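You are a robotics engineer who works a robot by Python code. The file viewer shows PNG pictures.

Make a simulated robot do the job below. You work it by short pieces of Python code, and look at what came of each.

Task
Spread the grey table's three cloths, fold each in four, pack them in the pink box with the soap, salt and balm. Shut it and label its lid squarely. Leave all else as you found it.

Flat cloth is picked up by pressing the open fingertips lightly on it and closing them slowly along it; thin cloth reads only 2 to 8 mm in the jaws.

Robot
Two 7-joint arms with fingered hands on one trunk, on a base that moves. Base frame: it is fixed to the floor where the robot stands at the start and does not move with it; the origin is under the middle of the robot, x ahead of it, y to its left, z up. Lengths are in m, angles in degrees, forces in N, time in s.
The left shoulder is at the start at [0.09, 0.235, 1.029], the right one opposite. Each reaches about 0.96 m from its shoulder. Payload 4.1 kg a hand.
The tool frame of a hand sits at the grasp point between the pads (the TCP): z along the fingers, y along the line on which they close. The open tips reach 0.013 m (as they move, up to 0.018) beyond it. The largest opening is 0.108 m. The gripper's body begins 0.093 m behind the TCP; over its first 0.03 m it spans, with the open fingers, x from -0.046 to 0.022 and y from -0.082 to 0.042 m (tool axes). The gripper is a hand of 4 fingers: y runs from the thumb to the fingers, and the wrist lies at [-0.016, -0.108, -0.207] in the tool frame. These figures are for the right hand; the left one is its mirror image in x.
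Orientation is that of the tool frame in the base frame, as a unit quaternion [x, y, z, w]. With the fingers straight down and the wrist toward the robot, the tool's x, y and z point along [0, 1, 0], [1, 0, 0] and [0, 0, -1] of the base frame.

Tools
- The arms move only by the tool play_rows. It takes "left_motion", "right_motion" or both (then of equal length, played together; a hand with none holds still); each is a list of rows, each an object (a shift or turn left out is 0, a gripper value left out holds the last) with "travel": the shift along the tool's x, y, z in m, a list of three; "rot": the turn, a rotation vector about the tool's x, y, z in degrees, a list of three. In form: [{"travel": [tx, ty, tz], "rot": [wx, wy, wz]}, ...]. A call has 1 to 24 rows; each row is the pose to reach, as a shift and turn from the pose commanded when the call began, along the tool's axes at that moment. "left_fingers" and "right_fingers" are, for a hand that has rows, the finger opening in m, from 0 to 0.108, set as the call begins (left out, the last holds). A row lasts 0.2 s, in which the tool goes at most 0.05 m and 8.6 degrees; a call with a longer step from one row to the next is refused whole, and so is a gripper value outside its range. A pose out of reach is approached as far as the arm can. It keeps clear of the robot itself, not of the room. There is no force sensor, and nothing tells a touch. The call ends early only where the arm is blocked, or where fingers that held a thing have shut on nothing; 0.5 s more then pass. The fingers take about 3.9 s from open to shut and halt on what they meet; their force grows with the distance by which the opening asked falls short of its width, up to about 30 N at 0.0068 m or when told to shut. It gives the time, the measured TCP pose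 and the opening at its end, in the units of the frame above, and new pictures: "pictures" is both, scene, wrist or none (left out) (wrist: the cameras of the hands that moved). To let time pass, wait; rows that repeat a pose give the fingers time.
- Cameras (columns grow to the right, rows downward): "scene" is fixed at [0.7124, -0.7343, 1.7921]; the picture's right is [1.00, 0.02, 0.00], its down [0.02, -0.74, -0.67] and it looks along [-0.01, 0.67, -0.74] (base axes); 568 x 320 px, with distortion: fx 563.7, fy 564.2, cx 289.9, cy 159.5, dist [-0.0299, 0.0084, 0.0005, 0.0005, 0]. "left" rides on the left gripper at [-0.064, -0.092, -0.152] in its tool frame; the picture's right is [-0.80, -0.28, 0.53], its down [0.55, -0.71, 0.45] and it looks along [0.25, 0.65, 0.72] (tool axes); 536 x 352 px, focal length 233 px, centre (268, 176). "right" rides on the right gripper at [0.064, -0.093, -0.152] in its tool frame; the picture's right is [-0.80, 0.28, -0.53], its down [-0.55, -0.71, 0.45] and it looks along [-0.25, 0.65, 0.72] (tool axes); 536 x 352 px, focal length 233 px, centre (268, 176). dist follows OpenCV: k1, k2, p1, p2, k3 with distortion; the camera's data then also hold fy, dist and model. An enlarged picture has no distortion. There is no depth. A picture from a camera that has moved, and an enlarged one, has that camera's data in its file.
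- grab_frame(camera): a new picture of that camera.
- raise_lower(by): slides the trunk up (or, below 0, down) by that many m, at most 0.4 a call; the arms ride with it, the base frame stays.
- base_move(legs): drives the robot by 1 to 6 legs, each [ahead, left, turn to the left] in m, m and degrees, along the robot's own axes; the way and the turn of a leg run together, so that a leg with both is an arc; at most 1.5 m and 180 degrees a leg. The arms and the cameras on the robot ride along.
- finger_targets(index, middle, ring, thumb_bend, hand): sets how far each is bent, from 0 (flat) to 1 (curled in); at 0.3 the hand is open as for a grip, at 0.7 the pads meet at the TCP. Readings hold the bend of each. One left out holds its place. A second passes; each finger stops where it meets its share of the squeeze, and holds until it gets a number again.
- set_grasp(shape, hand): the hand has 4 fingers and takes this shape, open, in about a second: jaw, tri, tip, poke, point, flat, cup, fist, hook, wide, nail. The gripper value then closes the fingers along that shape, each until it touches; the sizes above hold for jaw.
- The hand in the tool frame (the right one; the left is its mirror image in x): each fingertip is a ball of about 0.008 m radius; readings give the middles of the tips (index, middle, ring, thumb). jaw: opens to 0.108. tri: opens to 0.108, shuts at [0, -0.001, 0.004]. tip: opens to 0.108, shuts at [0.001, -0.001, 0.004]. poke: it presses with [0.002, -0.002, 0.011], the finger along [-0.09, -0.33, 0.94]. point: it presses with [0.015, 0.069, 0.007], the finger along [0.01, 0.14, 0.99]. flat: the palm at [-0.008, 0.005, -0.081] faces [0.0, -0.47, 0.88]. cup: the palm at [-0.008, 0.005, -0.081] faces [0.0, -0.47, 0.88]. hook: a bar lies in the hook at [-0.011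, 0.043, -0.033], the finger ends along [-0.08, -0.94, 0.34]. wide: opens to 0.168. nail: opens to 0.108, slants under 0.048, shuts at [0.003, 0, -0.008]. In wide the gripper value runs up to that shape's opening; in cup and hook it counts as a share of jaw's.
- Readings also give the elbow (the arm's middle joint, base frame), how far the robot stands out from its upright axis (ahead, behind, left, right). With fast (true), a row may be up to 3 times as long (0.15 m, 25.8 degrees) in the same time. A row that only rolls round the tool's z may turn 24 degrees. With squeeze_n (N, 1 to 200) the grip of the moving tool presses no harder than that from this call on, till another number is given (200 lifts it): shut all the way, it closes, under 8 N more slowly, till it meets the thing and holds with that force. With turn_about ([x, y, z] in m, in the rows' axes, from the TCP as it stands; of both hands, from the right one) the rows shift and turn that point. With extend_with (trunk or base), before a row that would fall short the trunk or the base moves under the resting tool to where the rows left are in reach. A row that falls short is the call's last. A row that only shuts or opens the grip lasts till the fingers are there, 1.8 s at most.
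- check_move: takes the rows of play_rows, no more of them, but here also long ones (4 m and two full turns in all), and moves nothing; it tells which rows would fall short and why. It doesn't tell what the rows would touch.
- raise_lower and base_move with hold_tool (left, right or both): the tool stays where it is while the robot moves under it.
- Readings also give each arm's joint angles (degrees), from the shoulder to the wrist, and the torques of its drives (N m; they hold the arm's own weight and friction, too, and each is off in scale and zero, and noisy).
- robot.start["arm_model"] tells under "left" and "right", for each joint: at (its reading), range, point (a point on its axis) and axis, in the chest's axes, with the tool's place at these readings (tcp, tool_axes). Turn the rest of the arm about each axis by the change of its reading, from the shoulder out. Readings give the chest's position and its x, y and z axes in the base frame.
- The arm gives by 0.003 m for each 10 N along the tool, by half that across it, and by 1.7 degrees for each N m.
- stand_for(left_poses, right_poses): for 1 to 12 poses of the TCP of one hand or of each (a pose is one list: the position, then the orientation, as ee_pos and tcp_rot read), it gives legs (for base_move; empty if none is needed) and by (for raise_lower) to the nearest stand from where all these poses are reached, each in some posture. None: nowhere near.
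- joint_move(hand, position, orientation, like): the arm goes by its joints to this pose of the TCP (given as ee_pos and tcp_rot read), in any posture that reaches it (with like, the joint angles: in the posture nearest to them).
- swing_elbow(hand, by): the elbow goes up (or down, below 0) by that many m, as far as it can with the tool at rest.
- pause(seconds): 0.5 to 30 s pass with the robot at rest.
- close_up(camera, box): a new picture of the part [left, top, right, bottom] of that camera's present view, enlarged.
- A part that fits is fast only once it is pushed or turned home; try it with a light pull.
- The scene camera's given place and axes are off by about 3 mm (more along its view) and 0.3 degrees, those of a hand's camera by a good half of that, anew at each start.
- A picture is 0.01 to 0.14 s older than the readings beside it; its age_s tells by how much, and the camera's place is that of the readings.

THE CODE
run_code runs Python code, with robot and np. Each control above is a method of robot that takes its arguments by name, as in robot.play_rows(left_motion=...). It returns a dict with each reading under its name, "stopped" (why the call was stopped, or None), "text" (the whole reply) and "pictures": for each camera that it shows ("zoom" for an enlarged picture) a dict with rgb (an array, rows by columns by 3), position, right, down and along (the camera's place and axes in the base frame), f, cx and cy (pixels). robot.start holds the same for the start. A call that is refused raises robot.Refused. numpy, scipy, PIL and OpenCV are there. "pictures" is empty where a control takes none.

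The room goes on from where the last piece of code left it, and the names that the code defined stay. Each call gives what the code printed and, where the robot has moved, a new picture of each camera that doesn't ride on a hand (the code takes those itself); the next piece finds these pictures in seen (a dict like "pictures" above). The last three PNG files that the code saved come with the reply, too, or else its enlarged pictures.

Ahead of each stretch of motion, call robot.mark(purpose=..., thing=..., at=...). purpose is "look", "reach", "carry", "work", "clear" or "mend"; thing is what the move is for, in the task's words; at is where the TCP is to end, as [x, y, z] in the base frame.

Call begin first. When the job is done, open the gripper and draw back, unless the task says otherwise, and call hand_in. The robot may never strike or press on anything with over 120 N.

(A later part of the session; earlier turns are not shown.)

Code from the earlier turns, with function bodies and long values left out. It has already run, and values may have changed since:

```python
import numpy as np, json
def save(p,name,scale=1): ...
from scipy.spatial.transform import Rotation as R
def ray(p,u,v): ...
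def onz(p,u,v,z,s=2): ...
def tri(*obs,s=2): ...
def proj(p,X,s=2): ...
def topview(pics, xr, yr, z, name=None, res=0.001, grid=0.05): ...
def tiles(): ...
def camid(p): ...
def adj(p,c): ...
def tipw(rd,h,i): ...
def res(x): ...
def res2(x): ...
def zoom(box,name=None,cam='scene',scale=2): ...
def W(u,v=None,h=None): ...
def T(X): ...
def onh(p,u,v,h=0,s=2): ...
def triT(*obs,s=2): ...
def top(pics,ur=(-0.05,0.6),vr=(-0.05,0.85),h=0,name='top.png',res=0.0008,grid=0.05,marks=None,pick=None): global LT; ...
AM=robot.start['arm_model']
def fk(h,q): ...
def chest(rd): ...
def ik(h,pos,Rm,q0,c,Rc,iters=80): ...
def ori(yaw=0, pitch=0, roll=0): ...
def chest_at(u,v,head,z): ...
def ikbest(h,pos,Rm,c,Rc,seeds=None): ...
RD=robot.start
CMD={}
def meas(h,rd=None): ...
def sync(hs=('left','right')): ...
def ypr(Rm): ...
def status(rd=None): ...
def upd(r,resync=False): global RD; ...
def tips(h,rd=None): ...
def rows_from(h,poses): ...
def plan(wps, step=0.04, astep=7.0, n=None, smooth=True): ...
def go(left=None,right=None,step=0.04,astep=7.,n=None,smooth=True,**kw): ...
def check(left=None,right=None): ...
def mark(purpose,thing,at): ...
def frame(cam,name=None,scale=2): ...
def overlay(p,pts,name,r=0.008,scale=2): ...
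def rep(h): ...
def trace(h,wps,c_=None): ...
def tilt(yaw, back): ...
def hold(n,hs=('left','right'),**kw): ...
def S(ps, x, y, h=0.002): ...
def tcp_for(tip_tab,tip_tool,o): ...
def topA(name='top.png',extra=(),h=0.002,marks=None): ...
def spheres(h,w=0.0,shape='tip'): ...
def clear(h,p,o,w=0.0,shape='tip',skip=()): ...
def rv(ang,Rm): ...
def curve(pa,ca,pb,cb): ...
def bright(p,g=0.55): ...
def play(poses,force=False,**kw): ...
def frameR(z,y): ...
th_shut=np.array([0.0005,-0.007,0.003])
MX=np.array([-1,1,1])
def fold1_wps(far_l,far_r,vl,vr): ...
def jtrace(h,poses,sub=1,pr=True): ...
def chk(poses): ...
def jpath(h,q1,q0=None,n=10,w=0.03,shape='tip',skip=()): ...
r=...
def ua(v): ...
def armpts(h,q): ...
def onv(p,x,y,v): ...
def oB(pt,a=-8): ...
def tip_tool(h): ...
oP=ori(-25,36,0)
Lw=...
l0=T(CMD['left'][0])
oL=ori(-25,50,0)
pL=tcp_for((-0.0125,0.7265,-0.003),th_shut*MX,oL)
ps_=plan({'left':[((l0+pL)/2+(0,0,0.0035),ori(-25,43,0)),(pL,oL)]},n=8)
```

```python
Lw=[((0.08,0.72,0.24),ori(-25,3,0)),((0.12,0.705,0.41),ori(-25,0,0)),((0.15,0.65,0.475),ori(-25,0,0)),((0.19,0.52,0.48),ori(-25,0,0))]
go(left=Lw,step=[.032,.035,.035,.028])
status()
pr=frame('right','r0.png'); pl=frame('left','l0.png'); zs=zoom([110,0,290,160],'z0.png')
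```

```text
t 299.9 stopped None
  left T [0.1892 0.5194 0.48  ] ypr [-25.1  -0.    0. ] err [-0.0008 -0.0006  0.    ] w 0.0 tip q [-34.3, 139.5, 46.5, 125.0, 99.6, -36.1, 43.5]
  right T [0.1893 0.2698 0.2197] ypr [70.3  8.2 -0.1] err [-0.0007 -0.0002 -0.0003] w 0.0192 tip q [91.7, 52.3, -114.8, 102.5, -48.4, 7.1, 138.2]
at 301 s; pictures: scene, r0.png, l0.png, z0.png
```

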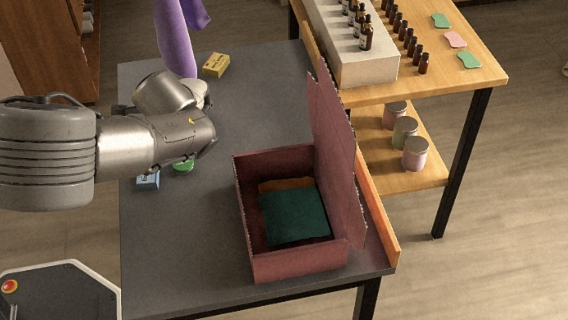

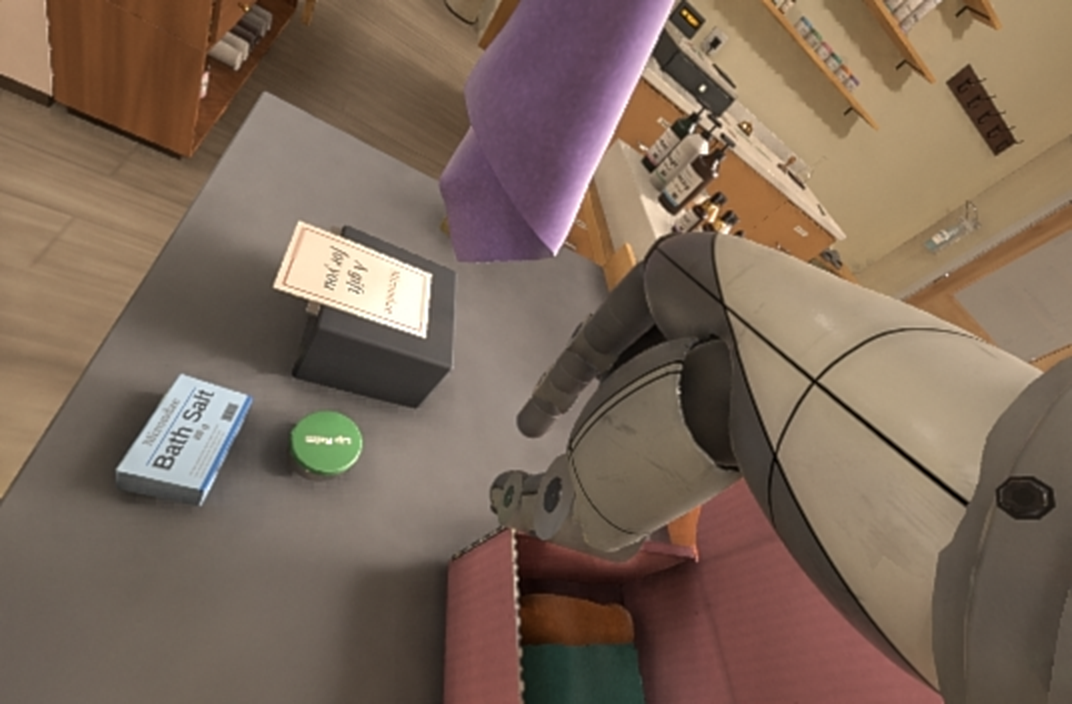

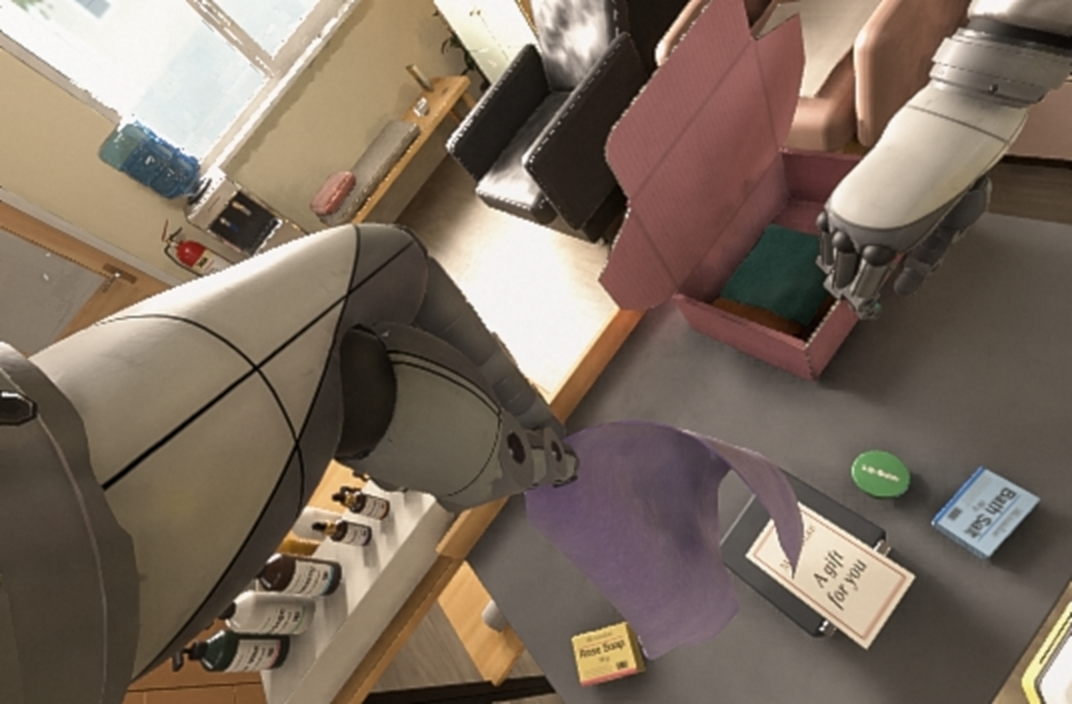

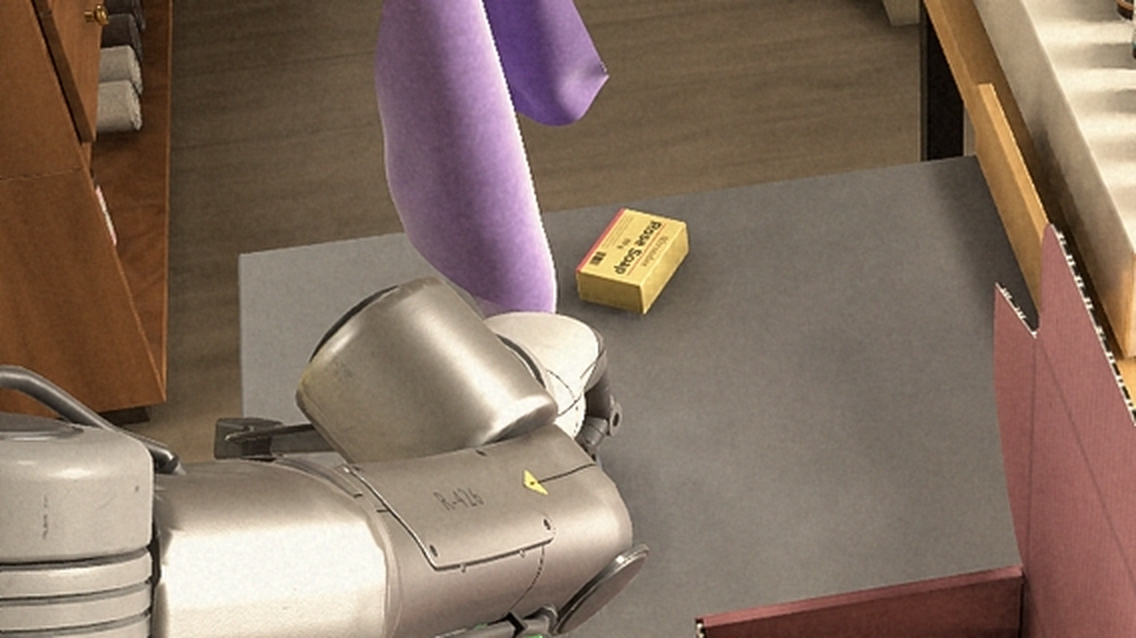

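```python
zl=zoom([270,195,430,335],'zl.png',cam='left'); zr=zoom([190,0,350,140],'zr.png',cam='right'); zs=zoom([135,0,235,90],'zs.png')
print(T(np.array(RD['left_elbow'])) if 'left_elbow' in RD else [k for k in RD])
```

```text
[-0.1745  0.7787  0.773 ]
at 304 s; pictures: zl.png, zr.png, zs.png
```

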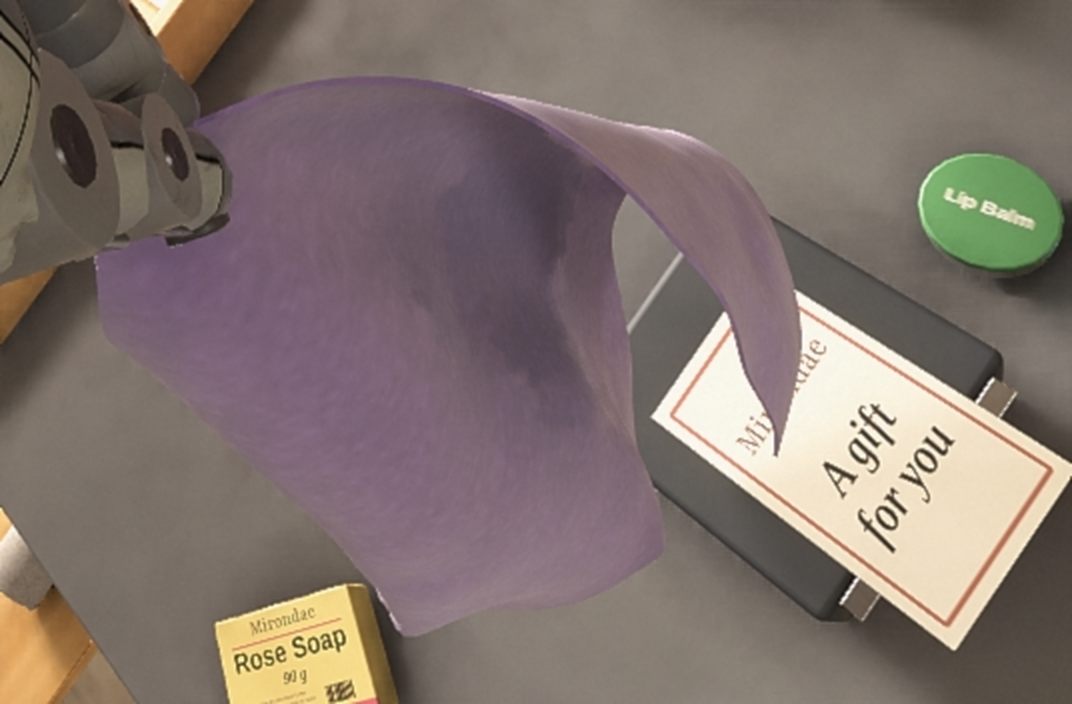

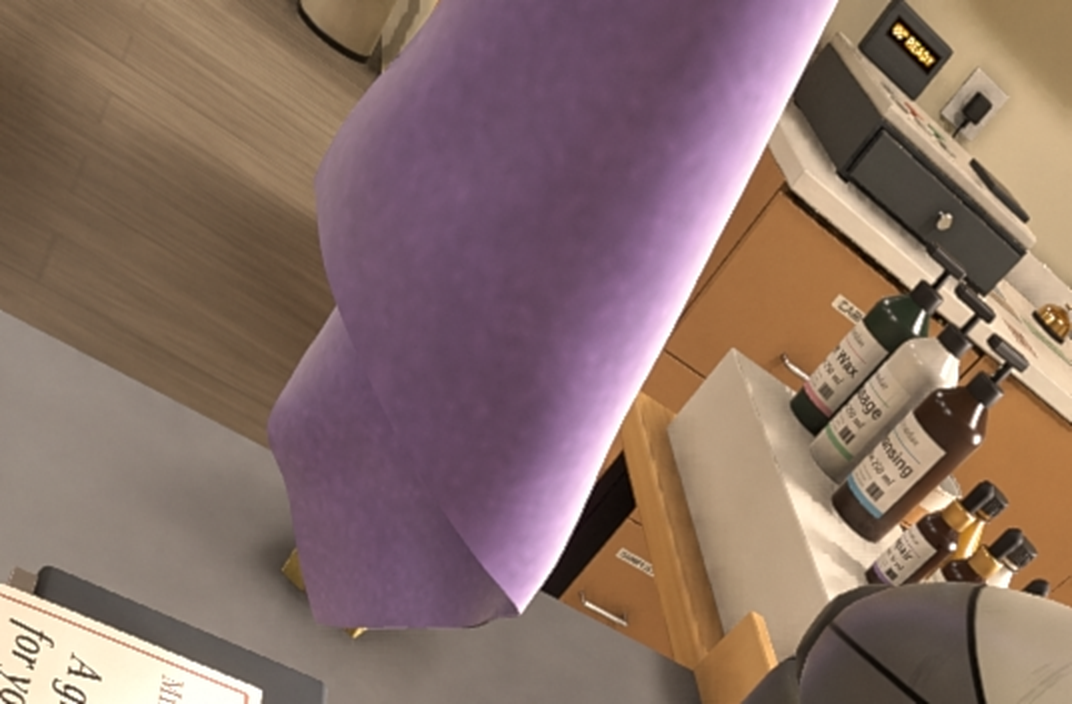

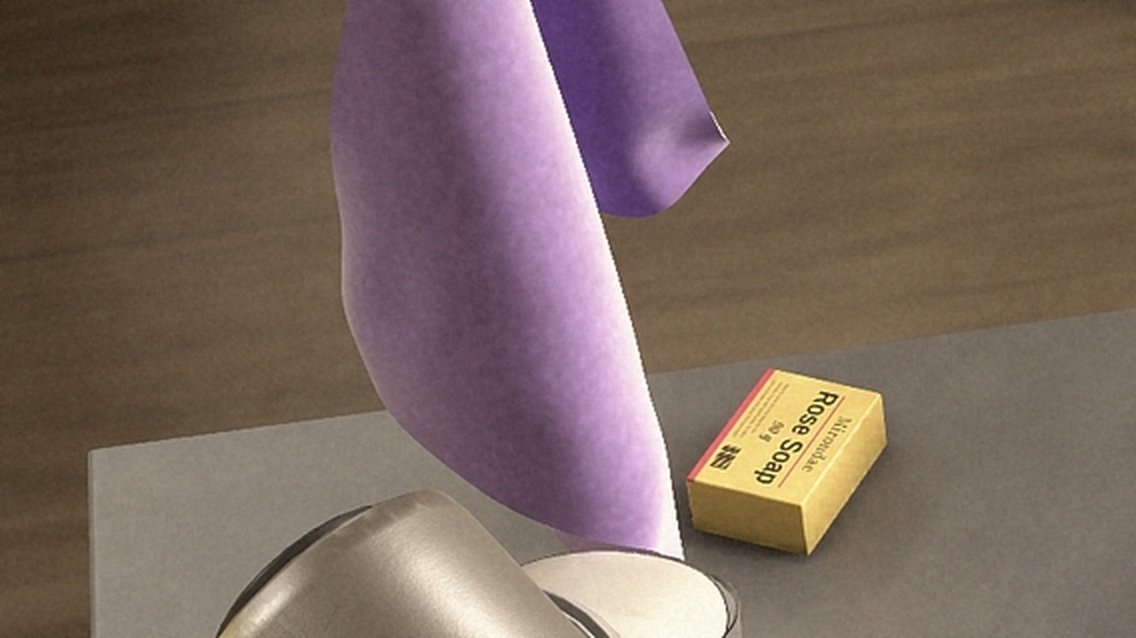

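```python
pin=tips('left')[[0,3]].mean(0); print(pin)
for px in [(776,456),(733,330),(800,330),(620,190),(770,215)]:
    print(px)
    for h in (0.32,0.28,0.26,0.25,0.24,0.23,0.21): 
        X=onh(zl,*px,h); print('   ',X.round(3),round(np.linalg.norm(X-pin),3),proj(zr,W(X),s=2).round(0),proj(zs,W(X),s=2).round(0))
```

```text
[0.1882 0.5186 0.4749]
(776, 456)
    [0.122 0.498 0.32 ] 0.17 [ 431. -210.] [263. 151.]
    [0.127 0.497 0.28 ] 0.205 [359.  13.] [309. 262.]
    [0.13  0.497 0.26 ] 0.224 [328. 107.] [330. 316.]
    [0.131 0.497 0.25 ] 0.233 [314. 151.] [341. 342.]
    [0.133 0.497 0.24 ] 0.242 [300. 193.] [352. 368.]
    [0.134 0.497 0.23 ] 0.252 [287. 233.] [362. 394.]
    [0.137 0.497 0.21 ] 0.271 [263. 307.] [383. 444.]
(733, 330)
    [0.142 0.481 0.32 ] 0.166 [ 521. -114.] [335. 176.]
    [0.15  0.478 0.28 ] 0.203 [450. 111.] [388. 290.]
    [0.154 0.477 0.26 ] 0.222 [419. 206.] [414. 345.]
    [0.156 0.476 0.25 ] 0.231 [405. 250.] [427. 372.]
    [0.158 0.475 0.24 ] 0.241 [392. 292.] [439. 399.]
    [0.16  0.475 0.23 ] 0.25 [379. 332.] [451. 426.]
    [0.164 0.473 0.21 ] 0.27 [355. 407.] [475. 478.]
(800, 330)
    [0.131 0.472 0.32 ] 0.172 [ 478. -142.] [300. 197.]
    [0.138 0.468 0.28 ] 0.207 [403.  92.] [350. 314.]
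    [0.141 0.467 0.26 ] 0.226 [371. 192.] [374. 371.]
    [0.143 0.466 0.25 ] 0.235 [356. 239.] [386. 399.]
    [0.145 0.465 0.24 ] 0.245 [342. 283.] [398. 426.]
    [0.147 0.464 0.23 ] 0.254 [329. 325.] [409. 453.]
    [0.15  0.462 0.21 ] 0.274 [303. 403.] [432. 507.]
(620, 190)
    [0.18  0.468 0.32 ] 0.163 [677.  34.] [468. 184.]
    [0.193 0.463 0.28 ] 0.203 [610. 250.] [535. 300.]
    [0.199 0.461 0.26 ] 0.223 [581. 342.] [567. 355.]
    [0.202 0.46  0.25 ] 0.233 [568. 384.] [583. 383.]
    [0.206 0.459 0.24 ] 0.243 [556. 425.] [598. 410.]
    [0.209 0.458 0.23 ] 0.253 [544. 463.] [614. 437.]
    [0.215 0.456 0.21 ] 0.274 [521. 535.] [644. 489.]
(770, 215)
    [0.149 0.453 0.32 ] 0.173 [565. -47.] [366. 226.]
    [0.158 0.447 0.28 ] 0.21 [489. 192.] [423. 347.]
    [0.163 0.444 0.26 ] 0.229 [457. 293.] [450. 406.]
    [0.165 0.443 0.25 ] 0.239 [442. 340.] [464. 435.]
    [0.167 0.441 0.24 ] 0.248 [428. 385.] [477. 463.]
    [0.17 0.44 0.23] 0.258 [415. 428.] [491. 491.]
    [0.174 0.437 0.21 ] 0.278 [389. 508.] [517. 547.]
at 304 s; pictures: none, as the robot has not moved
```

```python
cc,Rcc=chest(RD)
oH=frameR((0.85,0.45,-0.2),(0.47,-0.88,0))
pH=np.array((0.10,0.34,0.27))
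Lw=[((0.20,0.46,0.48),ori(45,0,0))]
ps_=plan({'left':Lw}); print(chk(ps_)); _=jtrace('left',ps_['left'],3)
ps_=plan({'right':[((0.13,0.29,0.25),frameR((0.55,0.4,-0.73),(0.9,-0.1,0.5))),(pH,oH)]}); print(len(ps_['right']),chk(ps_)); o_=jtrace('right',ps_['right'],2)
rng=np.random.default_rng(0); sols=[]
for i in range(30):
    m=np.array(AM['right']['range']); q0=rng.uniform(m[:,0]*0.7,m[:,1]*0.7)
    q,e,mg,P=ik('right',W(pH),oH,q0,cc,Rcc,iters=150)
    if e<0.002 and not any(np.abs(q-s).max()<15 for s in sols): sols.append(q); print(q.round(0),round(mg),T(P[3]).round(2))
```

```text
left hand would fall short: row 7, 8, 9, 10 (row 7: joint 2 at its end (1 is at the shoulder); short by 0.005 m and 6.0 degrees; another posture of th
    [-38. 140.  51. 125.  92. -41.  56.] 0.000
    [-41. 145.  56. 127.  83. -54.  86.] 0.000
    [-49. 146.  67. 124.  85. -73. 107.] 0.059
    [-54. 146.  75. 119.  91. -89. 126.] 0.149
21 every row is in reach
    [  92.   53. -120.  110.  -24.   -6.  117.] 0.000
    [  74.   58. -101.  123.    1.  -27.   88.] 0.000
    [ 54.  55. -83. 129.  -2. -44.  85.] 0.000
    [ 40.  48. -73. 132. -11. -57.  85.] 0.000
    [ 27.  36. -65. 133. -22. -67.  83.] 0.000
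    [ 14.  21. -57. 131. -35. -70.  77.] 0.000
    [  4.  12. -53. 128. -45. -64.  83.] 0.000
    [ -1.   6. -53. 125. -55. -61.  96.] 0.000
    [ -4.   2. -54. 121. -64. -62. 112.] 0.000
    [ -5.  -2. -56. 117. -72. -65. 128.] 0.000
    [ -5.  -6. -58. 112. -77. -70. 143.] 0.000
[ -5.  -5. -58. 112. -77. -70. 143.] 18 [-0.32  0.12  0.13]
[ -3.  -2. -52. 134. 115.  75. -58.] 10 [-0.31  0.09  0.13]
[ 122.  -18. -125.  113. -119.  103.   79.] 5 [-0.02  0.34  0.61]
at 306 s; pictures: scene
```

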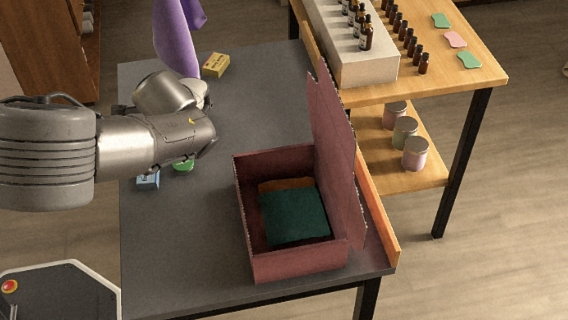

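```python
def selfmotion(h,pos,Rm,q0,sgn,n=40,ds=6.):
    pt=Rcc.T@(pos-cc); Rt=Rcc.T@Rm; q=np.array(q0,float); prev=None; out=[]
    for k in range(n):
        for it in range(8):
            p,Rr,P,A=fk(h,q); e=np.concatenate([pt-p,0.3*R.from_matrix(Rt@Rr.T).as_rotvec()])
            J=np.concatenate([np.cross(A,p-P).T,0.3*A.T]); q=q+np.degrees(np.linalg.pinv(J)@e)
        nv=np.linalg.svd(J)[2][-1]
        if prev is None: nv*=sgn*np.sign(nv[0])
        elif nv@prev<0: nv=-nv
        prev=nv; out.append((q.copy(),T(cc+Rcc@P[3]))); q=q+ds*nv
    return out
for sg in (1,-1):
    for q,e in selfmotion('left',*meas('left',RD),RD['left_joint angles'],sg,n=36)[::4]: print(q.round(0),e.round(2))
    print()
```

```text
[-35. 140.  47. 124. 100. -36.  43.] [-0.17  0.78  0.77]
[-25. 148.  33. 124. 109. -26.  38.] [-0.18  0.73  0.81]
[-19. 156.  25. 123. 124. -18.  27.] [-0.19  0.69  0.84]
[-18. 161.  21. 121. 142. -16.  13.] [-0.19  0.65  0.86]
[-17. 166.  19. 118. 159. -16.  -2.] [-0.19  0.63  0.86]
[-16. 170.  17. 115. 176. -17. -18.] [-0.19  0.6   0.87]
[-16. 174.  13. 111. 193. -20. -33.] [-0.18  0.57  0.87]
[-17. 180.   8. 108. 210. -25. -47.] [-0.18  0.54  0.87]
[-17. 186.   0. 105. 226. -32. -60.] [-0.17  0.5   0.87]

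[-35. 140.  47. 124. 100. -36.  43.] [-0.17  0.78  0.77]
[-49. 136.  63. 124.  95. -44.  45.] [-0.16  0.8   0.73]
[-63. 134.  80. 124.  91. -51.  45.] [-0.15  0.82  0.7 ]
[-78. 133.  97. 124.  87. -58.  45.] [-0.14  0.83  0.67]
[-93. 135. 114. 124.  84. -65.  44.] [-0.12  0.84  0.63]
[-107.  139.  131.  124.   80.  -74.   43.] [-0.11  0.84  0.59]
[-118.  147.  147.  125.   76.  -84.   41.] [-0.09  0.83  0.53]
[-125.  158.  160.  125.   71.  -98.   38.] [-0.06  0.79  0.47]
[-129.  171.  171.  124.   63. -111.   32.] [-0.03  0.74  0.41]
at 306 s; pictures: none, as the robot has not moved
```

```python
def allik(h,p,o,n=30,seed=0):
    rng=np.random.default_rng(seed); sols=[]; m=np.array(AM[h]['range'])
    for i in range(n):
        q0=m.mean(1)+rng.uniform(-.7,.7,7)*(m[:,1]-m[:,0])/2
        q,e,mg,P=ik(h,W(np.array(p,float)),o,q0,cc,Rcc,iters=150)
        if e<0.002 and not any(np.abs(q-s).max()<15 for s in sols): sols.append(q); print('  ',q.round(0),round(mg),T(P[3]).round(2))
    return sols
for p,o in [((0.22,0.47,0.48),ori(45,0,0)),((0.26,0.50,0.48),ori(45,-10,0))]:
    s_=allik('left',p,o)
    for q in s_:
        if q[5]<0 and q[1]<110: jpath('left',q,w=0); break
```

```text
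[ 122.   57. -102.  100.  -92.   90.  -74.] 25 [-0.02  0.69  0.76]
   [ 121.   59. -101.  123.   88.  -91.  127.] 21 [-0.02  0.7   0.76]
   0.0 [0.185 0.52  0.483] [-25.   0.   0.] [(0.339, 'lid', 2), (0.348, 'wings', 1)] elbow [-0.17  0.78  0.77]
   0.1 [0.183 0.61  0.52 ] [-8.  3. -3.] [(0.42, 'wings', 1), (0.422, 'lid', 1)] elbow [-0.23  0.82  0.76]
   0.2 [0.172 0.676 0.531] [  7.   3. -11.] [(0.462, 'disp', 4), (0.474, 'wings', 0)] elbow [-0.27  0.85  0.73]
   0.3 [0.166 0.71  0.519] [ 18.  -1. -20.] [(0.461, 'disp', 4), (0.475, 'shop', 1)] elbow [-0.28  0.88  0.68]
   0.4 [0.172 0.708 0.492] [ 25.  -8. -27.] [(0.436, 'disp', 0), (0.45, 'soap', 0)] elbow [-0.27  0.9   0.64]
   0.5 [0.186 0.674 0.465] [ 27. -16. -31.] [(0.398, 'disp', 0), (0.422, 'soap', 0)] elbow [-0.23  0.9   0.6 ]
   0.6 [0.201 0.619 0.446] [ 28. -22. -30.] [(0.362, 'disp', 0), (0.378, 'wings', 0)] elbow [-0.17  0.89  0.59]
   0.7 [0.211 0.557 0.436] [ 30. -25. -25.] [(0.33, 'wings', 0), (0.343, 'disp', 0)] elbow [-0.11  0.86  0.6 ]
   0.8 [0.214 0.505 0.436] [ 34. -23. -16.] [(0.3, 'wings', 1), (0.31, 'lid', 1)] elbow [-0.06  0.82  0.63]
   0.9 [0.215 0.475 0.448] [ 39. -15.  -6.] [(0.293, 'lid', 1), (0.294, 'wings', 1)] elbow [-0.03  0.77  0.69]
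   1.0 [0.22 0.47 0.48] [45. -0. -0.] [(0.3, 'lid', 0), (0.311, 'wings', 0)] elbow [-0.02  0.7   0.76]
   [115.  60. -99.  87. -87.  88. -89.] 27 [-0.01  0.72  0.73]
   [115.  62. -97. 111.  92. -88. 113.] 27 [-0.02  0.73  0.73]
   0.0 [0.185 0.52  0.483] [-25.   0.   0.] [(0.339, 'lid', 2), (0.348, 'wings', 1)] elbow [-0.17  0.78  0.77]
   0.1 [0.188 0.614 0.524] [-8.  4. -3.] [(0.42, 'wings', 1), (0.423, 'lid', 1)] elbow [-0.23  0.81  0.76]
   0.2 [0.181 0.686 0.539] [  7.   4. -11.] [(0.473, 'disp', 4), (0.478, 'shop', 1)] elbow [-0.27  0.85  0.73]
   0.3 [0.176 0.73  0.529] [ 18.   1. -19.] [(0.475, 'shop', 1), (0.478, 'disp', 4)] elbow [-0.28  0.88  0.69]
   0.4 [0.182 0.739 0.503] [ 25.  -6. -27.] [(0.452, 'shop', 1), (0.459, 'disp', 4)] elbow [-0.27  0.89  0.64]
   0.5 [0.199 0.717 0.473] [ 28. -14. -31.] [(0.418, 'shop', 1), (0.422, 'disp', 0)] elbow [-0.23  0.9   0.6 ]
   0.6 [0.22  0.669 0.45 ] [ 28. -21. -31.] [(0.381, 'disp', 0), (0.385, 'shop', 2)] elbow [-0.18  0.89  0.59]
   0.7 [0.237 0.61  0.438] [ 30. -26. -27.] [(0.348, 'wings', 0), (0.353, 'disp', 0)] elbow [-0.12  0.87  0.59]
   0.8 [0.248 0.555 0.437] [ 33. -27. -19.] [(0.305, 'wings', 0), (0.327, 'lid', 0)] elbow [-0.07  0.83  0.62]
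   0.9 [0.254 0.516 0.449] [ 39. -21.  -8.] [(0.287, 'wings', 0), (0.297, 'lid', 0)] elbow [-0.03  0.79  0.67]
   1.0 [0.26 0.5  0.48] [ 45. -10.  -0.] [(0.293, 'lid', 0), (0.297, 'wings', 0)] elbow [-0.02  0.73  0.73]
at 306 s; pictures: none, as the robot has not moved
```

```python
for p,o in [((0.20,0.50,0.47),ori(35,0,0)),((0.22,0.54,0.46),ori(40,0,0)),((0.22,0.52,0.46),ori(40,-15,-10)),((0.26,0.58,0.42),ori(45,0,0)),((0.15,0.52,0.47),ori(40,-20,0))]:
    a=plan({'left':[(p,o)]}); b=plan({'left':[(p,o),((0.21,0.40,0.40),ori(-25,0,0)),((0.245,0.262,0.275),ori(-25,0,0))]})
    print(p,chk(a)[:110],'|',chk(b)[:130])
b=plan({'left':[((0.21,0.40,0.40),ori(-25,0,0)),((0.245,0.262,0.275),ori(-25,0,0))]}); print(chk(b))
```

```text
(0.2, 0.5, 0.47) left hand would fall short: row 9 (row 9: joint 1, 2 at its end (1 is at the shoulder); short by 0.005 m and 7 | left hand would fall short: row 9, 10, 11, 14, 15, 16, 17, 18, 19, 20, 21, 22 (row 9: joint 1, 2 at its end (1 is at the shoulder)
(0.22, 0.54, 0.46) every row is in reach | left hand would fall short: row 17, 18, 19, 20, 21, 22, 23, 24 (row 17: joint 1, 2 at its end (1 is at the shoulder); short by 0.0
(0.22, 0.52, 0.46) every row is in reach | left hand would fall short: row 17, 18, 19, 20, 21, 22, 23, 24 (row 17: joint 1, 2 at its end (1 is at the shoulder); short by 0.0
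(0.26, 0.58, 0.42) left hand would fall short: row 10 (row 10: joint 1, 2 at its end (1 is at the shoulder); short by 0.011 m and | left hand would fall short: row 10, 11, 17, 18, 19, 20, 21, 22, 23, 24 (row 10: joint 1, 2 at its end (1 is at the shoulder); shor
(0.15, 0.52, 0.47) every row is in reach | left hand would fall short: row 17, 18, 19, 20, 21, 22, 23, 24 (row 17: joint 1, 2 at its end (1 is at the shoulder); short by 0.0
left hand would fall short: row 4, 5, 6, 7, 8, 9 (row 4: joint 1, 2 at its end (1 is at the shoulder); short by 0.038 m and 0.0 degrees; another postu
at 306 s; pictures: scene
```

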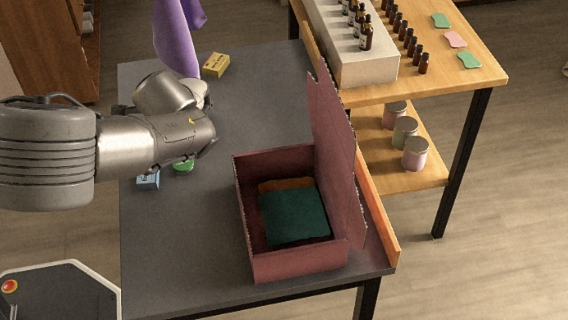

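```python
pT=np.array((0.26,0.49,0.51)); oT=ori(48,0,0)
q1,e,m,P=ik('left',W(pT),oT,np.array([110,65,-90,115,88,-91,120.]),cc,Rcc,iters=60); print(q1.round(0),e,m)
jpath('left',q1,w=0)
for q,e in selfmotion('left',W(pT),oT,q1,-1,n=20)[::4]: print(q.round(0),e.round(2))
```

```text
[ 121.   59. -102.  113.   89.  -92.  121.] 2.342679611476248e-16 22.97620073431304
   0.0 [0.185 0.52  0.483] [-25.   0.   0.] [(0.339, 'lid', 2), (0.348, 'wings', 1)] elbow [-0.17  0.78  0.77]
   0.1 [0.187 0.616 0.525] [-7.  4. -3.] [(0.423, 'wings', 1), (0.426, 'lid', 1)] elbow [-0.23  0.82  0.76]
   0.2 [0.179 0.688 0.54 ] [  8.   4. -11.] [(0.474, 'disp', 4), (0.48, 'shop', 1)] elbow [-0.27  0.85  0.73]
   0.3 [0.175 0.729 0.528] [ 19.   0. -20.] [(0.475, 'shop', 1), (0.477, 'disp', 4)] elbow [-0.28  0.88  0.68]
   0.4 [0.183 0.733 0.501] [ 26.  -7. -27.] [(0.449, 'shop', 1), (0.454, 'disp', 4)] elbow [-0.27  0.9   0.63]
   0.5 [0.202 0.703 0.472] [ 29. -15. -31.] [(0.414, 'shop', 1), (0.415, 'disp', 0)] elbow [-0.22  0.9   0.6 ]
   0.6 [0.223 0.649 0.452] [ 30. -22. -30.] [(0.376, 'disp', 0), (0.383, 'shop', 2)] elbow [-0.17  0.89  0.59]
   0.7 [0.239 0.587 0.443] [ 32. -25. -25.] [(0.334, 'wings', 0), (0.354, 'disp', 0)] elbow [-0.11  0.86  0.6 ]
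   0.8 [0.248 0.533 0.447] [ 36. -23. -15.] [(0.298, 'wings', 0), (0.312, 'lid', 0)] elbow [-0.05  0.82  0.63]
   0.9 [0.254 0.499 0.467] [ 42. -15.  -6.] [(0.29, 'wings', 0), (0.291, 'lid', 0)] elbow [-0.02  0.76  0.69]
   1.0 [0.26 0.49 0.51] [48. -0. -0.] [(0.299, 'lid', 4), (0.315, 'wings', 0)] elbow [-0.02  0.7   0.76]
[ 121.   59. -102.  113.   89.  -92.  121.] [-0.02  0.7   0.76]
[ 109.   59.  -85.  113.   83. -103.  120.] [0.   0.72 0.71]
[  97.   56.  -69.  113.   77. -114.  118.] [0.03 0.72 0.65]
[  87.   51.  -54.  112.   69. -126.  114.] [0.05 0.71 0.59]
[  79.   43.  -42.  111.   58. -136.  107.] [0.07 0.68 0.53]
at 306 s; pictures: none, as the robot has not moved
```

```python
mark('work','spread the purple cloth',pT)
r=robot.joint_move(hand='left',position=W(pT).tolist(),orientation=R.from_matrix(oT).as_quat().tolist(),like=q1.round(1).tolist()); upd(r); sync(['left'])
status()
pr=frame('right','r0.png'); pl=frame('left','l0.png'); zs=zoom([130,0,290,120],'z0.png')
```

```text
Traceback (most recent call last):
  File "code133", line 2, in <module>
    r=robot.joint_move(hand='left',position=W(pT).tolist(),orientation=R.from_matrix(oT).as_quat().tolist(),like=q1.round(1).tolist()); upd(r); sync(['left'])
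Refused: it found no way there; nothing moved
at 306 s; pictures: scene
```

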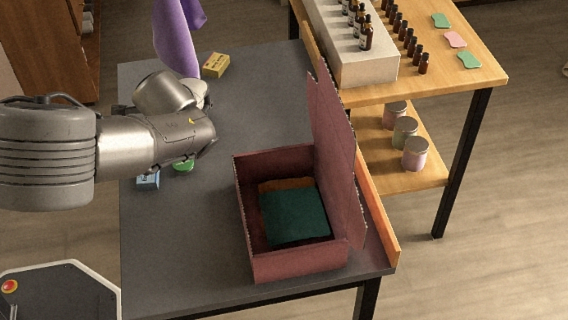

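```python
def jdev(h,q1):
    q0=np.array(RD[h+'_joint angles']); X=np.array([T(cc+Rcc@fk(h,q0+(q1-q0)*t)[0]) for t in np.linspace(0,1,21)])
    a,b=X[0],X[-1]; t=np.clip((X-a)@(b-a)/((b-a)@(b-a)),0,1); d=np.linalg.norm(X-(a+t[:,None]*(b-a)),axis=1)
    return d.max().round(3),X[X[:,2].argmin()].round(3)
for p in [(0.26,0.55,0.49),(0.28,0.56,0.49),(0.22,0.55,0.50),(0.28,0.60,0.48),(0.3,0.52,0.48)]:
  for yw in (20,45):
    o=ori(yw,0,0); q,e,m,P=ik('left',W(np.array(p)),o,np.array([100,65,-80,115,88,-91,110.]),cc,Rcc,iters=10)
    q,e,m,P=ik('left',W(np.array(p)),o,q,cc,Rcc,iters=10)
    for qq,el in selfmotion('left',W(np.array(p)),o,q,-1,n=9)[::4]: print(p,yw,qq.round(0),jdev('left',qq))
```

```text
(0.26, 0.55, 0.49) 20 [100.  74. -81. 121.  74. -85.  90.] (np.float64(0.214), array([0.238, 0.632, 0.463]))
(0.26, 0.55, 0.49) 20 [ 87.  71. -63. 121.  70. -95.  87.] (np.float64(0.221), array([0.234, 0.651, 0.465]))
(0.26, 0.55, 0.49) 20 [  76.   64.  -47.  120.   65. -105.   83.] (np.float64(0.232), array([0.232, 0.667, 0.463]))
(0.26, 0.55, 0.49) 45 [104.  67. -85. 117.  78. -99. 113.] (np.float64(0.223), array([0.23 , 0.646, 0.442]))
(0.26, 0.55, 0.49) 45 [  92.   64.  -68.  117.   73. -109.  111.] (np.float64(0.233), array([0.225, 0.672, 0.445]))
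(0.26, 0.55, 0.49) 45 [  81.   59.  -52.  116.   66. -120.  107.] (np.float64(0.248), array([0.222, 0.694, 0.443]))
(0.28, 0.56, 0.49) 20 [ 99.  73. -81. 117.  73. -84.  87.] (np.float64(0.22), array([0.253, 0.645, 0.461]))
(0.28, 0.56, 0.49) 20 [ 86.  70. -64. 117.  69. -93.  84.] (np.float64(0.228), array([0.249, 0.664, 0.464]))
(0.28, 0.56, 0.49) 20 [  75.   64.  -48.  116.   63. -103.   80.] (np.float64(0.24), array([0.247, 0.681, 0.463]))
(0.28, 0.56, 0.49) 45 [103.  66. -85. 113.  77. -98. 110.] (np.float64(0.23), array([0.244, 0.66 , 0.439]))
(0.28, 0.56, 0.49) 45 [  91.   64.  -68.  113.   71. -108.  107.] (np.float64(0.241), array([0.239, 0.687, 0.443]))
(0.28, 0.56, 0.49) 45 [  80.   58.  -53.  112.   64. -118.  103.] (np.float64(0.256), array([0.236, 0.71 , 0.443]))
(0.22, 0.55, 0.5) 20 [101.  77. -79. 128.  76. -87.  93.] (np.float64(0.187), array([0.206, 0.623, 0.475]))
(0.22, 0.55, 0.5) 20 [ 88.  74. -62. 128.  74. -96.  91.] (np.float64(0.192), array([0.202, 0.638, 0.476]))
(0.22, 0.55, 0.5) 20 [  76.   68.  -46.  127.   70. -107.   87.] (np.float64(0.201), array([0.2  , 0.652, 0.474]))
(0.22, 0.55, 0.5) 45 [ 106.   71.  -83.  124.   81. -102.  117.] (np.float64(0.195), array([0.2  , 0.634, 0.455]))
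(0.22, 0.55, 0.5) 45 [  93.   68.  -66.  124.   78. -112.  115.] (np.float64(0.203), array([0.195, 0.656, 0.457]))
(0.22, 0.55, 0.5) 45 [  81.   62.  -51.  123.   72. -123.  112.] (np.float64(0.216), array([0.191, 0.676, 0.455]))
(0.28, 0.6, 0.48) 20 [ 97.  77. -81. 117.  72. -81.  83.] (np.float64(0.195), array([0.248, 0.677, 0.458]))
(0.28, 0.6, 0.48) 20 [ 84.  74. -64. 117.  69. -89.  80.] (np.float64(0.201), array([0.244, 0.693, 0.462]))
(0.28, 0.6, 0.48) 20 [ 72.  68. -47. 116.  64. -99.  76.] (np.float64(0.209), array([0.253, 0.683, 0.462]))
(0.28, 0.6, 0.48) 45 [101.  71. -85. 114.  74. -95. 107.] (np.float64(0.203), array([0.238, 0.691, 0.437]))
(0.28, 0.6, 0.48) 45 [  89.   68.  -68.  114.   69. -105.  104.] (np.float64(0.213), array([0.244, 0.691, 0.442]))
(0.28, 0.6, 0.48) 45 [  77.   63.  -52.  113.   63. -115.   99.] (np.float64(0.226), array([0.242, 0.711, 0.444]))
(0.3, 0.52, 0.48) 20 [ 99.  66. -82. 114.  72. -84.  90.] (np.float64(0.241), array([0.273, 0.618, 0.447]))
(0.3, 0.52, 0.48) 20 [ 87.  63. -65. 113.  67. -94.  86.] (np.float64(0.252), array([0.27 , 0.641, 0.449]))
(0.3, 0.52, 0.48) 20 [  77.   57.  -50.  112.   60. -105.   81.] (np.float64(0.267), array([0.269, 0.661, 0.447]))
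(0.3, 0.52, 0.48) 45 [103.  60. -86. 109.  76. -98. 112.] (np.float64(0.25), array([0.264, 0.636, 0.424]))
(0.3, 0.52, 0.48) 45 [  92.   57.  -69.  108.   70. -109.  109.] (np.float64(0.264), array([0.26 , 0.667, 0.427]))
(0.3, 0.52, 0.48) 45 [  82.   52.  -54.  107.   61. -119.  104.] (np.float64(0.283), array([0.258, 0.694, 0.426]))
at 306 s; pictures: none, as the robot has not moved
```

```python
p=np.array((0.205,0.59,0.50)); o=ori(22,0,0)
q,e,m,P=ik('left',W(p),o,np.array([95,78,-75,128,76,-87,93.]),cc,Rcc,iters=10); print(q.round(0),e,jdev('left',q))
assert jdev('left',q)[0]<0.185
r=robot.joint_move(hand='left',position=W(p).tolist(),orientation=R.from_matrix(o).as_quat().tolist(),like=q.round(1).tolist()); upd(r); sync(['left'])
go(left=[((0.24,0.48,0.49),ori(48,0,0))],step=0.025,astep=5)
status()
pr=frame('right','r0.png'); pl=frame('left','l0.png'); zs=zoom([130,0,290,120],'z0.png')
```

```text
[ 97.  83. -74. 130.  76. -89.  91.] 2.248282333571538e-16 (np.float64(0.151), array([0.188, 0.656, 0.48 ]))
Traceback (most recent call last):
  File "code135", line 4, in <module>
    r=robot.joint_move(hand='left',position=W(p).tolist(),orientation=R.from_matrix(o).as_quat().tolist(),like=q.round(1).tolist()); upd(r); sync(['left'])
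Refused: it found no way there; nothing moved
at 306 s; pictures: scene
```

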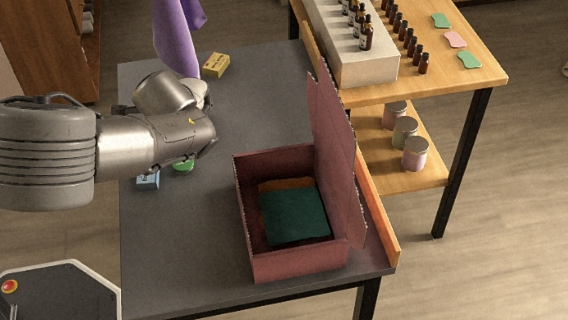

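```python
def jposes(h,q1,n,q0=None):
    q0=np.array(RD[h+'_joint angles']) if q0 is None else q0; out=[]
    for t in np.linspace(0,1,n+1)[1:]:
        p,Rr,P,A=fk(h,q0+(q1-q0)*t); out.append((T(cc+Rcc@p),Rcc@Rr))
    return out
def chkw(h,w): return robot.check_move(**{h+'_motion':rows_from(h,[(W(np.array(p,float)),o) for p,o in w])})['text'].split('\n')[0][:170]
tail=[((0.24,0.48,0.49),ori(48,0,0)),((0.21,0.42,0.42),ori(0,0,0)),((0.21,0.30,0.36),ori(-25,0,0)),((0.245,0.262,0.275),ori(-25,0,0))]
for p,yw,q0 in [((0.205,0.59,0.50),22,[95,78,-75,128,76,-87,93.]),((0.2,0.62,0.49),0,[80,85,-65,128,76,-75,70.]),((0.2,0.62,0.48),-25,[70,85,-55,128,76,-65,50.]),((0.24,0.48,0.49),48,[110,65,-90,115,88,-91,120.])]:
    q,e,m,P=ik('left',W(np.array(p)),ori(yw,0,0),np.array(q0),cc,Rcc,iters=10)
    w=jposes('left',q,10); print(p,yw,q.round(0),jdev('left',q),chkw('left',w+tail))
    o_=jtrace('left',[(W(np.array(p_)),o) for p_,o in w],3)
```

```text
(0.205, 0.59, 0.5) 22 [ 97.  83. -74. 130.  76. -89.  91.] (np.float64(0.151), array([0.188, 0.656, 0.48 ])) left hand would fall short: row 11, 12, 13, 14 (row 11: joint 1, 2 at its end (1 is at the shoulder); short by 0.058 m and 12.0 degrees; another posture of the arm reache
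    [-28. 131.  43. 125.  95. -46.  49.] 0.000
    [ -9. 110.  29. 126.  87. -64.  62.] 0.000
    [-18. 123.  26. 124.  91. -52.  76.] 0.000
    [-37. 141.  50. 123.  87. -63.  91.] 0.000
(0.2, 0.62, 0.49) 0 [ 83.  91. -62. 130.  79. -74.  63.] (np.float64(0.121), array([0.185, 0.52 , 0.483])) left hand would fall short: row 11, 12, 13, 14 (row 11: joint 2 at its end (1 is at the shoulder); short by 0.052 m and 17.0 degrees; another posture of the arm reaches t
    [-29. 131.  44. 125.  95. -44.  46.] 0.000
    [-10. 112.  30. 126.  88. -60.  51.] 0.000
    [ -9. 116.  21. 125.  89. -52.  57.] 0.000
    [-32. 133.  41. 123.  90. -48.  63.] 0.000
(0.2, 0.62, 0.48) -25 [ 73.  92. -51. 125.  92. -64.  31.] (np.float64(0.119), array([0.2 , 0.62, 0.48])) left hand would fall short: row 11, 12, 13, 14 (row 11: joint 1, 2 at its end (1 is at the shoulder); short by 0.043 m and 21.0 degrees; another posture of the arm reache
    [-30. 132.  45. 125.  96. -43.  43.] 0.000
    [-11. 114.  32. 124.  93. -55.  39.] 0.000
    [ -9. 115.  22. 122.  99. -47.  33.] 0.000
    [-35. 131.  43. 117. 109. -40.  22.] 0.000
(0.24, 0.48, 0.49) 48 [114.  59. -92. 118.  86. -99. 125.] (np.float64(0.212), array([0.226, 0.566, 0.437])) left hand would fall short: row 9, 10, 11, 12, 13, 14 (row 9: joint 1, 2 at its end (1 is at the shoulder); short by 0.02 m and 5.0 degrees; another posture of the arm re
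    [-26. 128.  41. 124.  96. -47.  52.] 0.000
    [-10. 112.  23. 120.  96. -56.  76.] 0.000
    [-45. 139.  47. 112. 112. -48.  92.] 0.000
    [-56. 146.  75. 111.  90. -89. 121.] 0.168
at 306 s; pictures: scene
```

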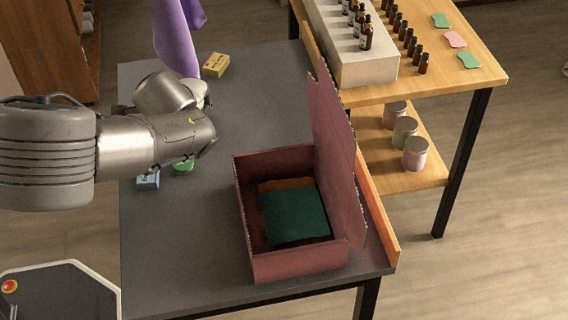

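```python
for p,yw in [((0.17,0.66,0.48),-10),((0.17,0.70,0.48),-10),((0.17,0.74,0.48),-10),((0.20,0.72,0.48),10)]:
    o=ori(yw,0,0); ps_=plan({'left':[(p,o)]}); q=jtrace('left',ps_['left'],pr=False)[-1][0]
    print(p,yw,chk(ps_))
    for qq,el in selfmotion('left',W(np.array(p)),o,q,1,n=45)[::5]: print('    ',qq.round(0),el.round(2))
```

```text
(0.17, 0.66, 0.48) -10 every row is in reach
     [-24. 124.  34. 125.  95. -47.  44.] [-0.24  0.85  0.72]
     [-11. 134.  14. 126. 102. -34.  41.] [-0.25  0.81  0.78]
     [ -8. 148.   5. 125. 118. -21.  31.] [-0.24  0.74  0.83]
     [ -9. 156.   2. 122. 140. -16.  13.] [-0.23  0.69  0.85]
     [-11. 162.   1. 118. 162. -16.  -6.] [-0.22  0.66  0.86]
     [-13. 167.  -2. 114. 184. -19. -25.] [-0.21  0.63  0.87]
     [-15. 173.  -7. 109. 205. -23. -44.] [-0.19  0.59  0.87]
     [-18. 181. -14. 106. 225. -31. -61.] [-0.17  0.55  0.87]
     [-24. 191. -25. 103. 243. -44. -74.] [-0.14  0.49  0.85]
(0.17, 0.7, 0.48) -10 every row is in reach
     [-20. 120.  30. 122.  98. -48.  36.] [-0.25  0.86  0.7 ]
     [ -8. 131.  10. 123. 106. -37.  33.] [-0.26  0.82  0.76]
     [ -7. 144.   2. 121. 123. -24.  21.] [-0.25  0.76  0.82]
     [ -9. 153.  -1. 118. 145. -20.   4.] [-0.24  0.71  0.84]
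     [-11. 159.  -3. 114. 167. -20. -15.] [-0.22  0.68  0.86]
     [-14. 165.  -6. 109. 188. -22. -34.] [-0.21  0.64  0.86]
     [-17. 171. -11. 105. 209. -28. -52.] [-0.18  0.61  0.87]
     [-21. 180. -20. 102. 229. -37. -68.] [-0.15  0.56  0.86]
     [-28. 190. -32.  99. 247. -50. -78.] [-0.11  0.5   0.84]
(0.17, 0.74, 0.48) -10 every row is in reach
     [-17. 117.  26. 118. 100. -51.  29.] [-0.26  0.87  0.69]
     [ -5. 127.   7. 119. 109. -40.  25.] [-0.27  0.84  0.74]
     [ -6. 140.  -0. 117. 127. -28.  13.] [-0.26  0.78  0.8 ]
     [ -9. 149.  -3. 114. 148. -23.  -4.] [-0.24  0.73  0.83]
     [-12. 156.  -5. 109. 170. -23. -23.] [-0.22  0.7   0.85]
     [-15. 162.  -9. 105. 192. -26. -41.] [-0.2   0.66  0.86]
     [-19. 170. -16. 100. 212. -32. -59.] [-0.17  0.62  0.86]
     [-25. 179. -25.  97. 232. -42. -73.] [-0.14  0.57  0.85]
     [-33. 189. -37.  95. 250. -56. -82.] [-0.09  0.52  0.82]
(0.2, 0.72, 0.48) 10 every row is in reach
     [-27. 127.  31. 119.  87. -51.  61.] [-0.23  0.84  0.73]
     [-15. 138.  11. 120.  94. -37.  61.] [-0.23  0.79  0.79]
     [-13. 153.  -0. 119. 108. -21.  55.] [-0.22  0.71  0.84]
     [-15. 162.  -4. 117. 129. -14.  38.] [-0.2   0.66  0.86]
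     [-17. 167.  -4. 114. 151. -13.  19.] [-0.19  0.63  0.86]
     [-19. 172.  -6. 109. 173. -15.   0.] [-0.17  0.6   0.86]
     [-21. 176. -10. 105. 195. -19. -19.] [-0.16  0.57  0.86]
     [-24. 182. -16. 101. 216. -25. -36.] [-0.14  0.54  0.85]
     [-29. 190. -26.  97. 236. -35. -51.] [-0.11  0.5   0.84]
at 306 s; pictures: scene
```

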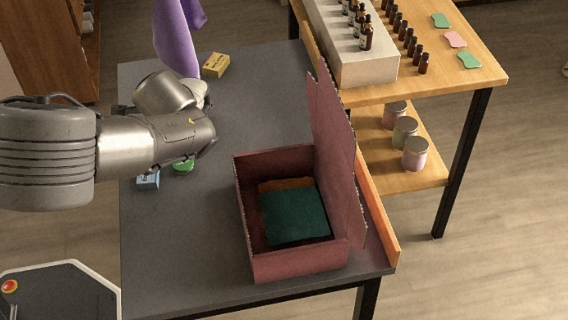

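```python
res=[]
for (p1,y1,t1),(p2,y2,t2) in [(((0.19,0.56,0.47),-60,35),((0.30,0.52,0.47),-45,35)),(((0.17,0.58,0.46),-60,40),((0.30,0.52,0.46),-45,40)),(((0.17,0.60,0.46),-50,35),((0.32,0.56,0.45),-30,35)),(((0.2,0.56,0.46),-75,45),((0.32,0.52,0.46),-55,40)),(((0.22,0.62,0.45),-50,30),((0.33,0.54,0.44),-20,25))]:
    w=[(p1,ori(y1,t1,0)),(p2,ori(y2,t2,0)),((0.30,0.49,0.46),ori(10,10,0)),((0.28,0.48,0.47),ori(48,0,0))]
    ps_=plan({'left':w+tail[1:]}); print(p1,y1,t1,len(plan({'left':w})['left']),chk(ps_))
    ps_=plan({'left':w}); o_=jtrace('left',ps_['left'],pr=False); print('   ',[q[:3].round(0).tolist() for q,e,m in o_[::4]])
```

```text
(0.19, 0.56, 0.47) -60 35 28 left hand would fall short: row 5, 6, 9, 10, 11, 12, 13, 14, 15, 16, 17, 18, 19, 20, 21, 22, 23, 24 (row 5: joint 1, 5 at its end (1 is at the shoulde
    [[-37.0, 135.0, 47.0], [-44.0, 124.0, 51.0], [-65.0, 123.0, 77.0], [-44.0, 146.0, 37.0], [-30.0, 146.0, 19.0], [-28.0, 146.0, 9.0], [-29.0, 146.0, 4.0]]
(0.17, 0.58, 0.46) -60 40 30 left hand would fall short: row 5, 6, 7, 8, 10, 11, 12, 13, 14, 15, 16, 17, 18, 19, 20, 21, 22, 23, 24 (row 5: joint 1, 5 at its end (1 is at the shou
    [[-35.0, 134.0, 45.0], [-37.0, 120.0, 43.0], [-65.0, 117.0, 76.0], [-65.0, 137.0, 56.0], [-36.0, 146.0, 30.0], [-28.0, 146.0, 13.0], [-29.0, 146.0, 6.0], [-29.0, 146.0, 20.0]]
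(0.17, 0.6, 0.46) -50 35 27 left hand would fall short: row 9, 10, 11, 12, 13, 14, 15, 16, 17, 18, 19, 20, 21, 22, 23, 24 (row 9: joint 2, 5 at its end (1 is at the shoulder); sh
    [[-34.0, 134.0, 44.0], [-27.0, 117.0, 32.0], [-65.0, 118.0, 66.0], [-43.0, 146.0, 32.0], [-30.0, 146.0, 14.0], [-28.0, 146.0, 7.0], [-28.0, 146.0, 6.0]]
(0.2, 0.56, 0.46) -75 45 33 left hand would fall short: row 5, 6, 7, 8, 9, 11, 12, 13, 14, 15, 16, 17, 18, 19, 20, 21, 22, 23, 24 (row 5: joint 1, 5 at its end (1 is at the shoul
    [[-38.0, 136.0, 47.0], [-50.0, 127.0, 57.0], [-65.0, 125.0, 80.0], [-65.0, 129.0, 89.0], [-65.0, 137.0, 70.0], [-34.0, 146.0, 25.0], [-29.0, 146.0, 11.0], [-29.0, 146.0, 5.0], [-60.0, 146.0, 73.0]]
(0.22, 0.62, 0.45) -50 30 21 left hand would fall short: row 7, 8, 9, 10, 11, 12, 13, 14, 15, 16, 17, 18, 19, 20, 21, 22, 23, 24 (row 7: joint 2, 5 at its end (1 is at the shoulde
    [[-37.0, 134.0, 44.0], [-57.0, 122.0, 59.0], [-41.0, 146.0, 30.0], [-31.0, 146.0, 13.0], [-28.0, 146.0, 6.0], [-58.0, 146.0, 72.0]]
at 306 s; pictures: scene
```

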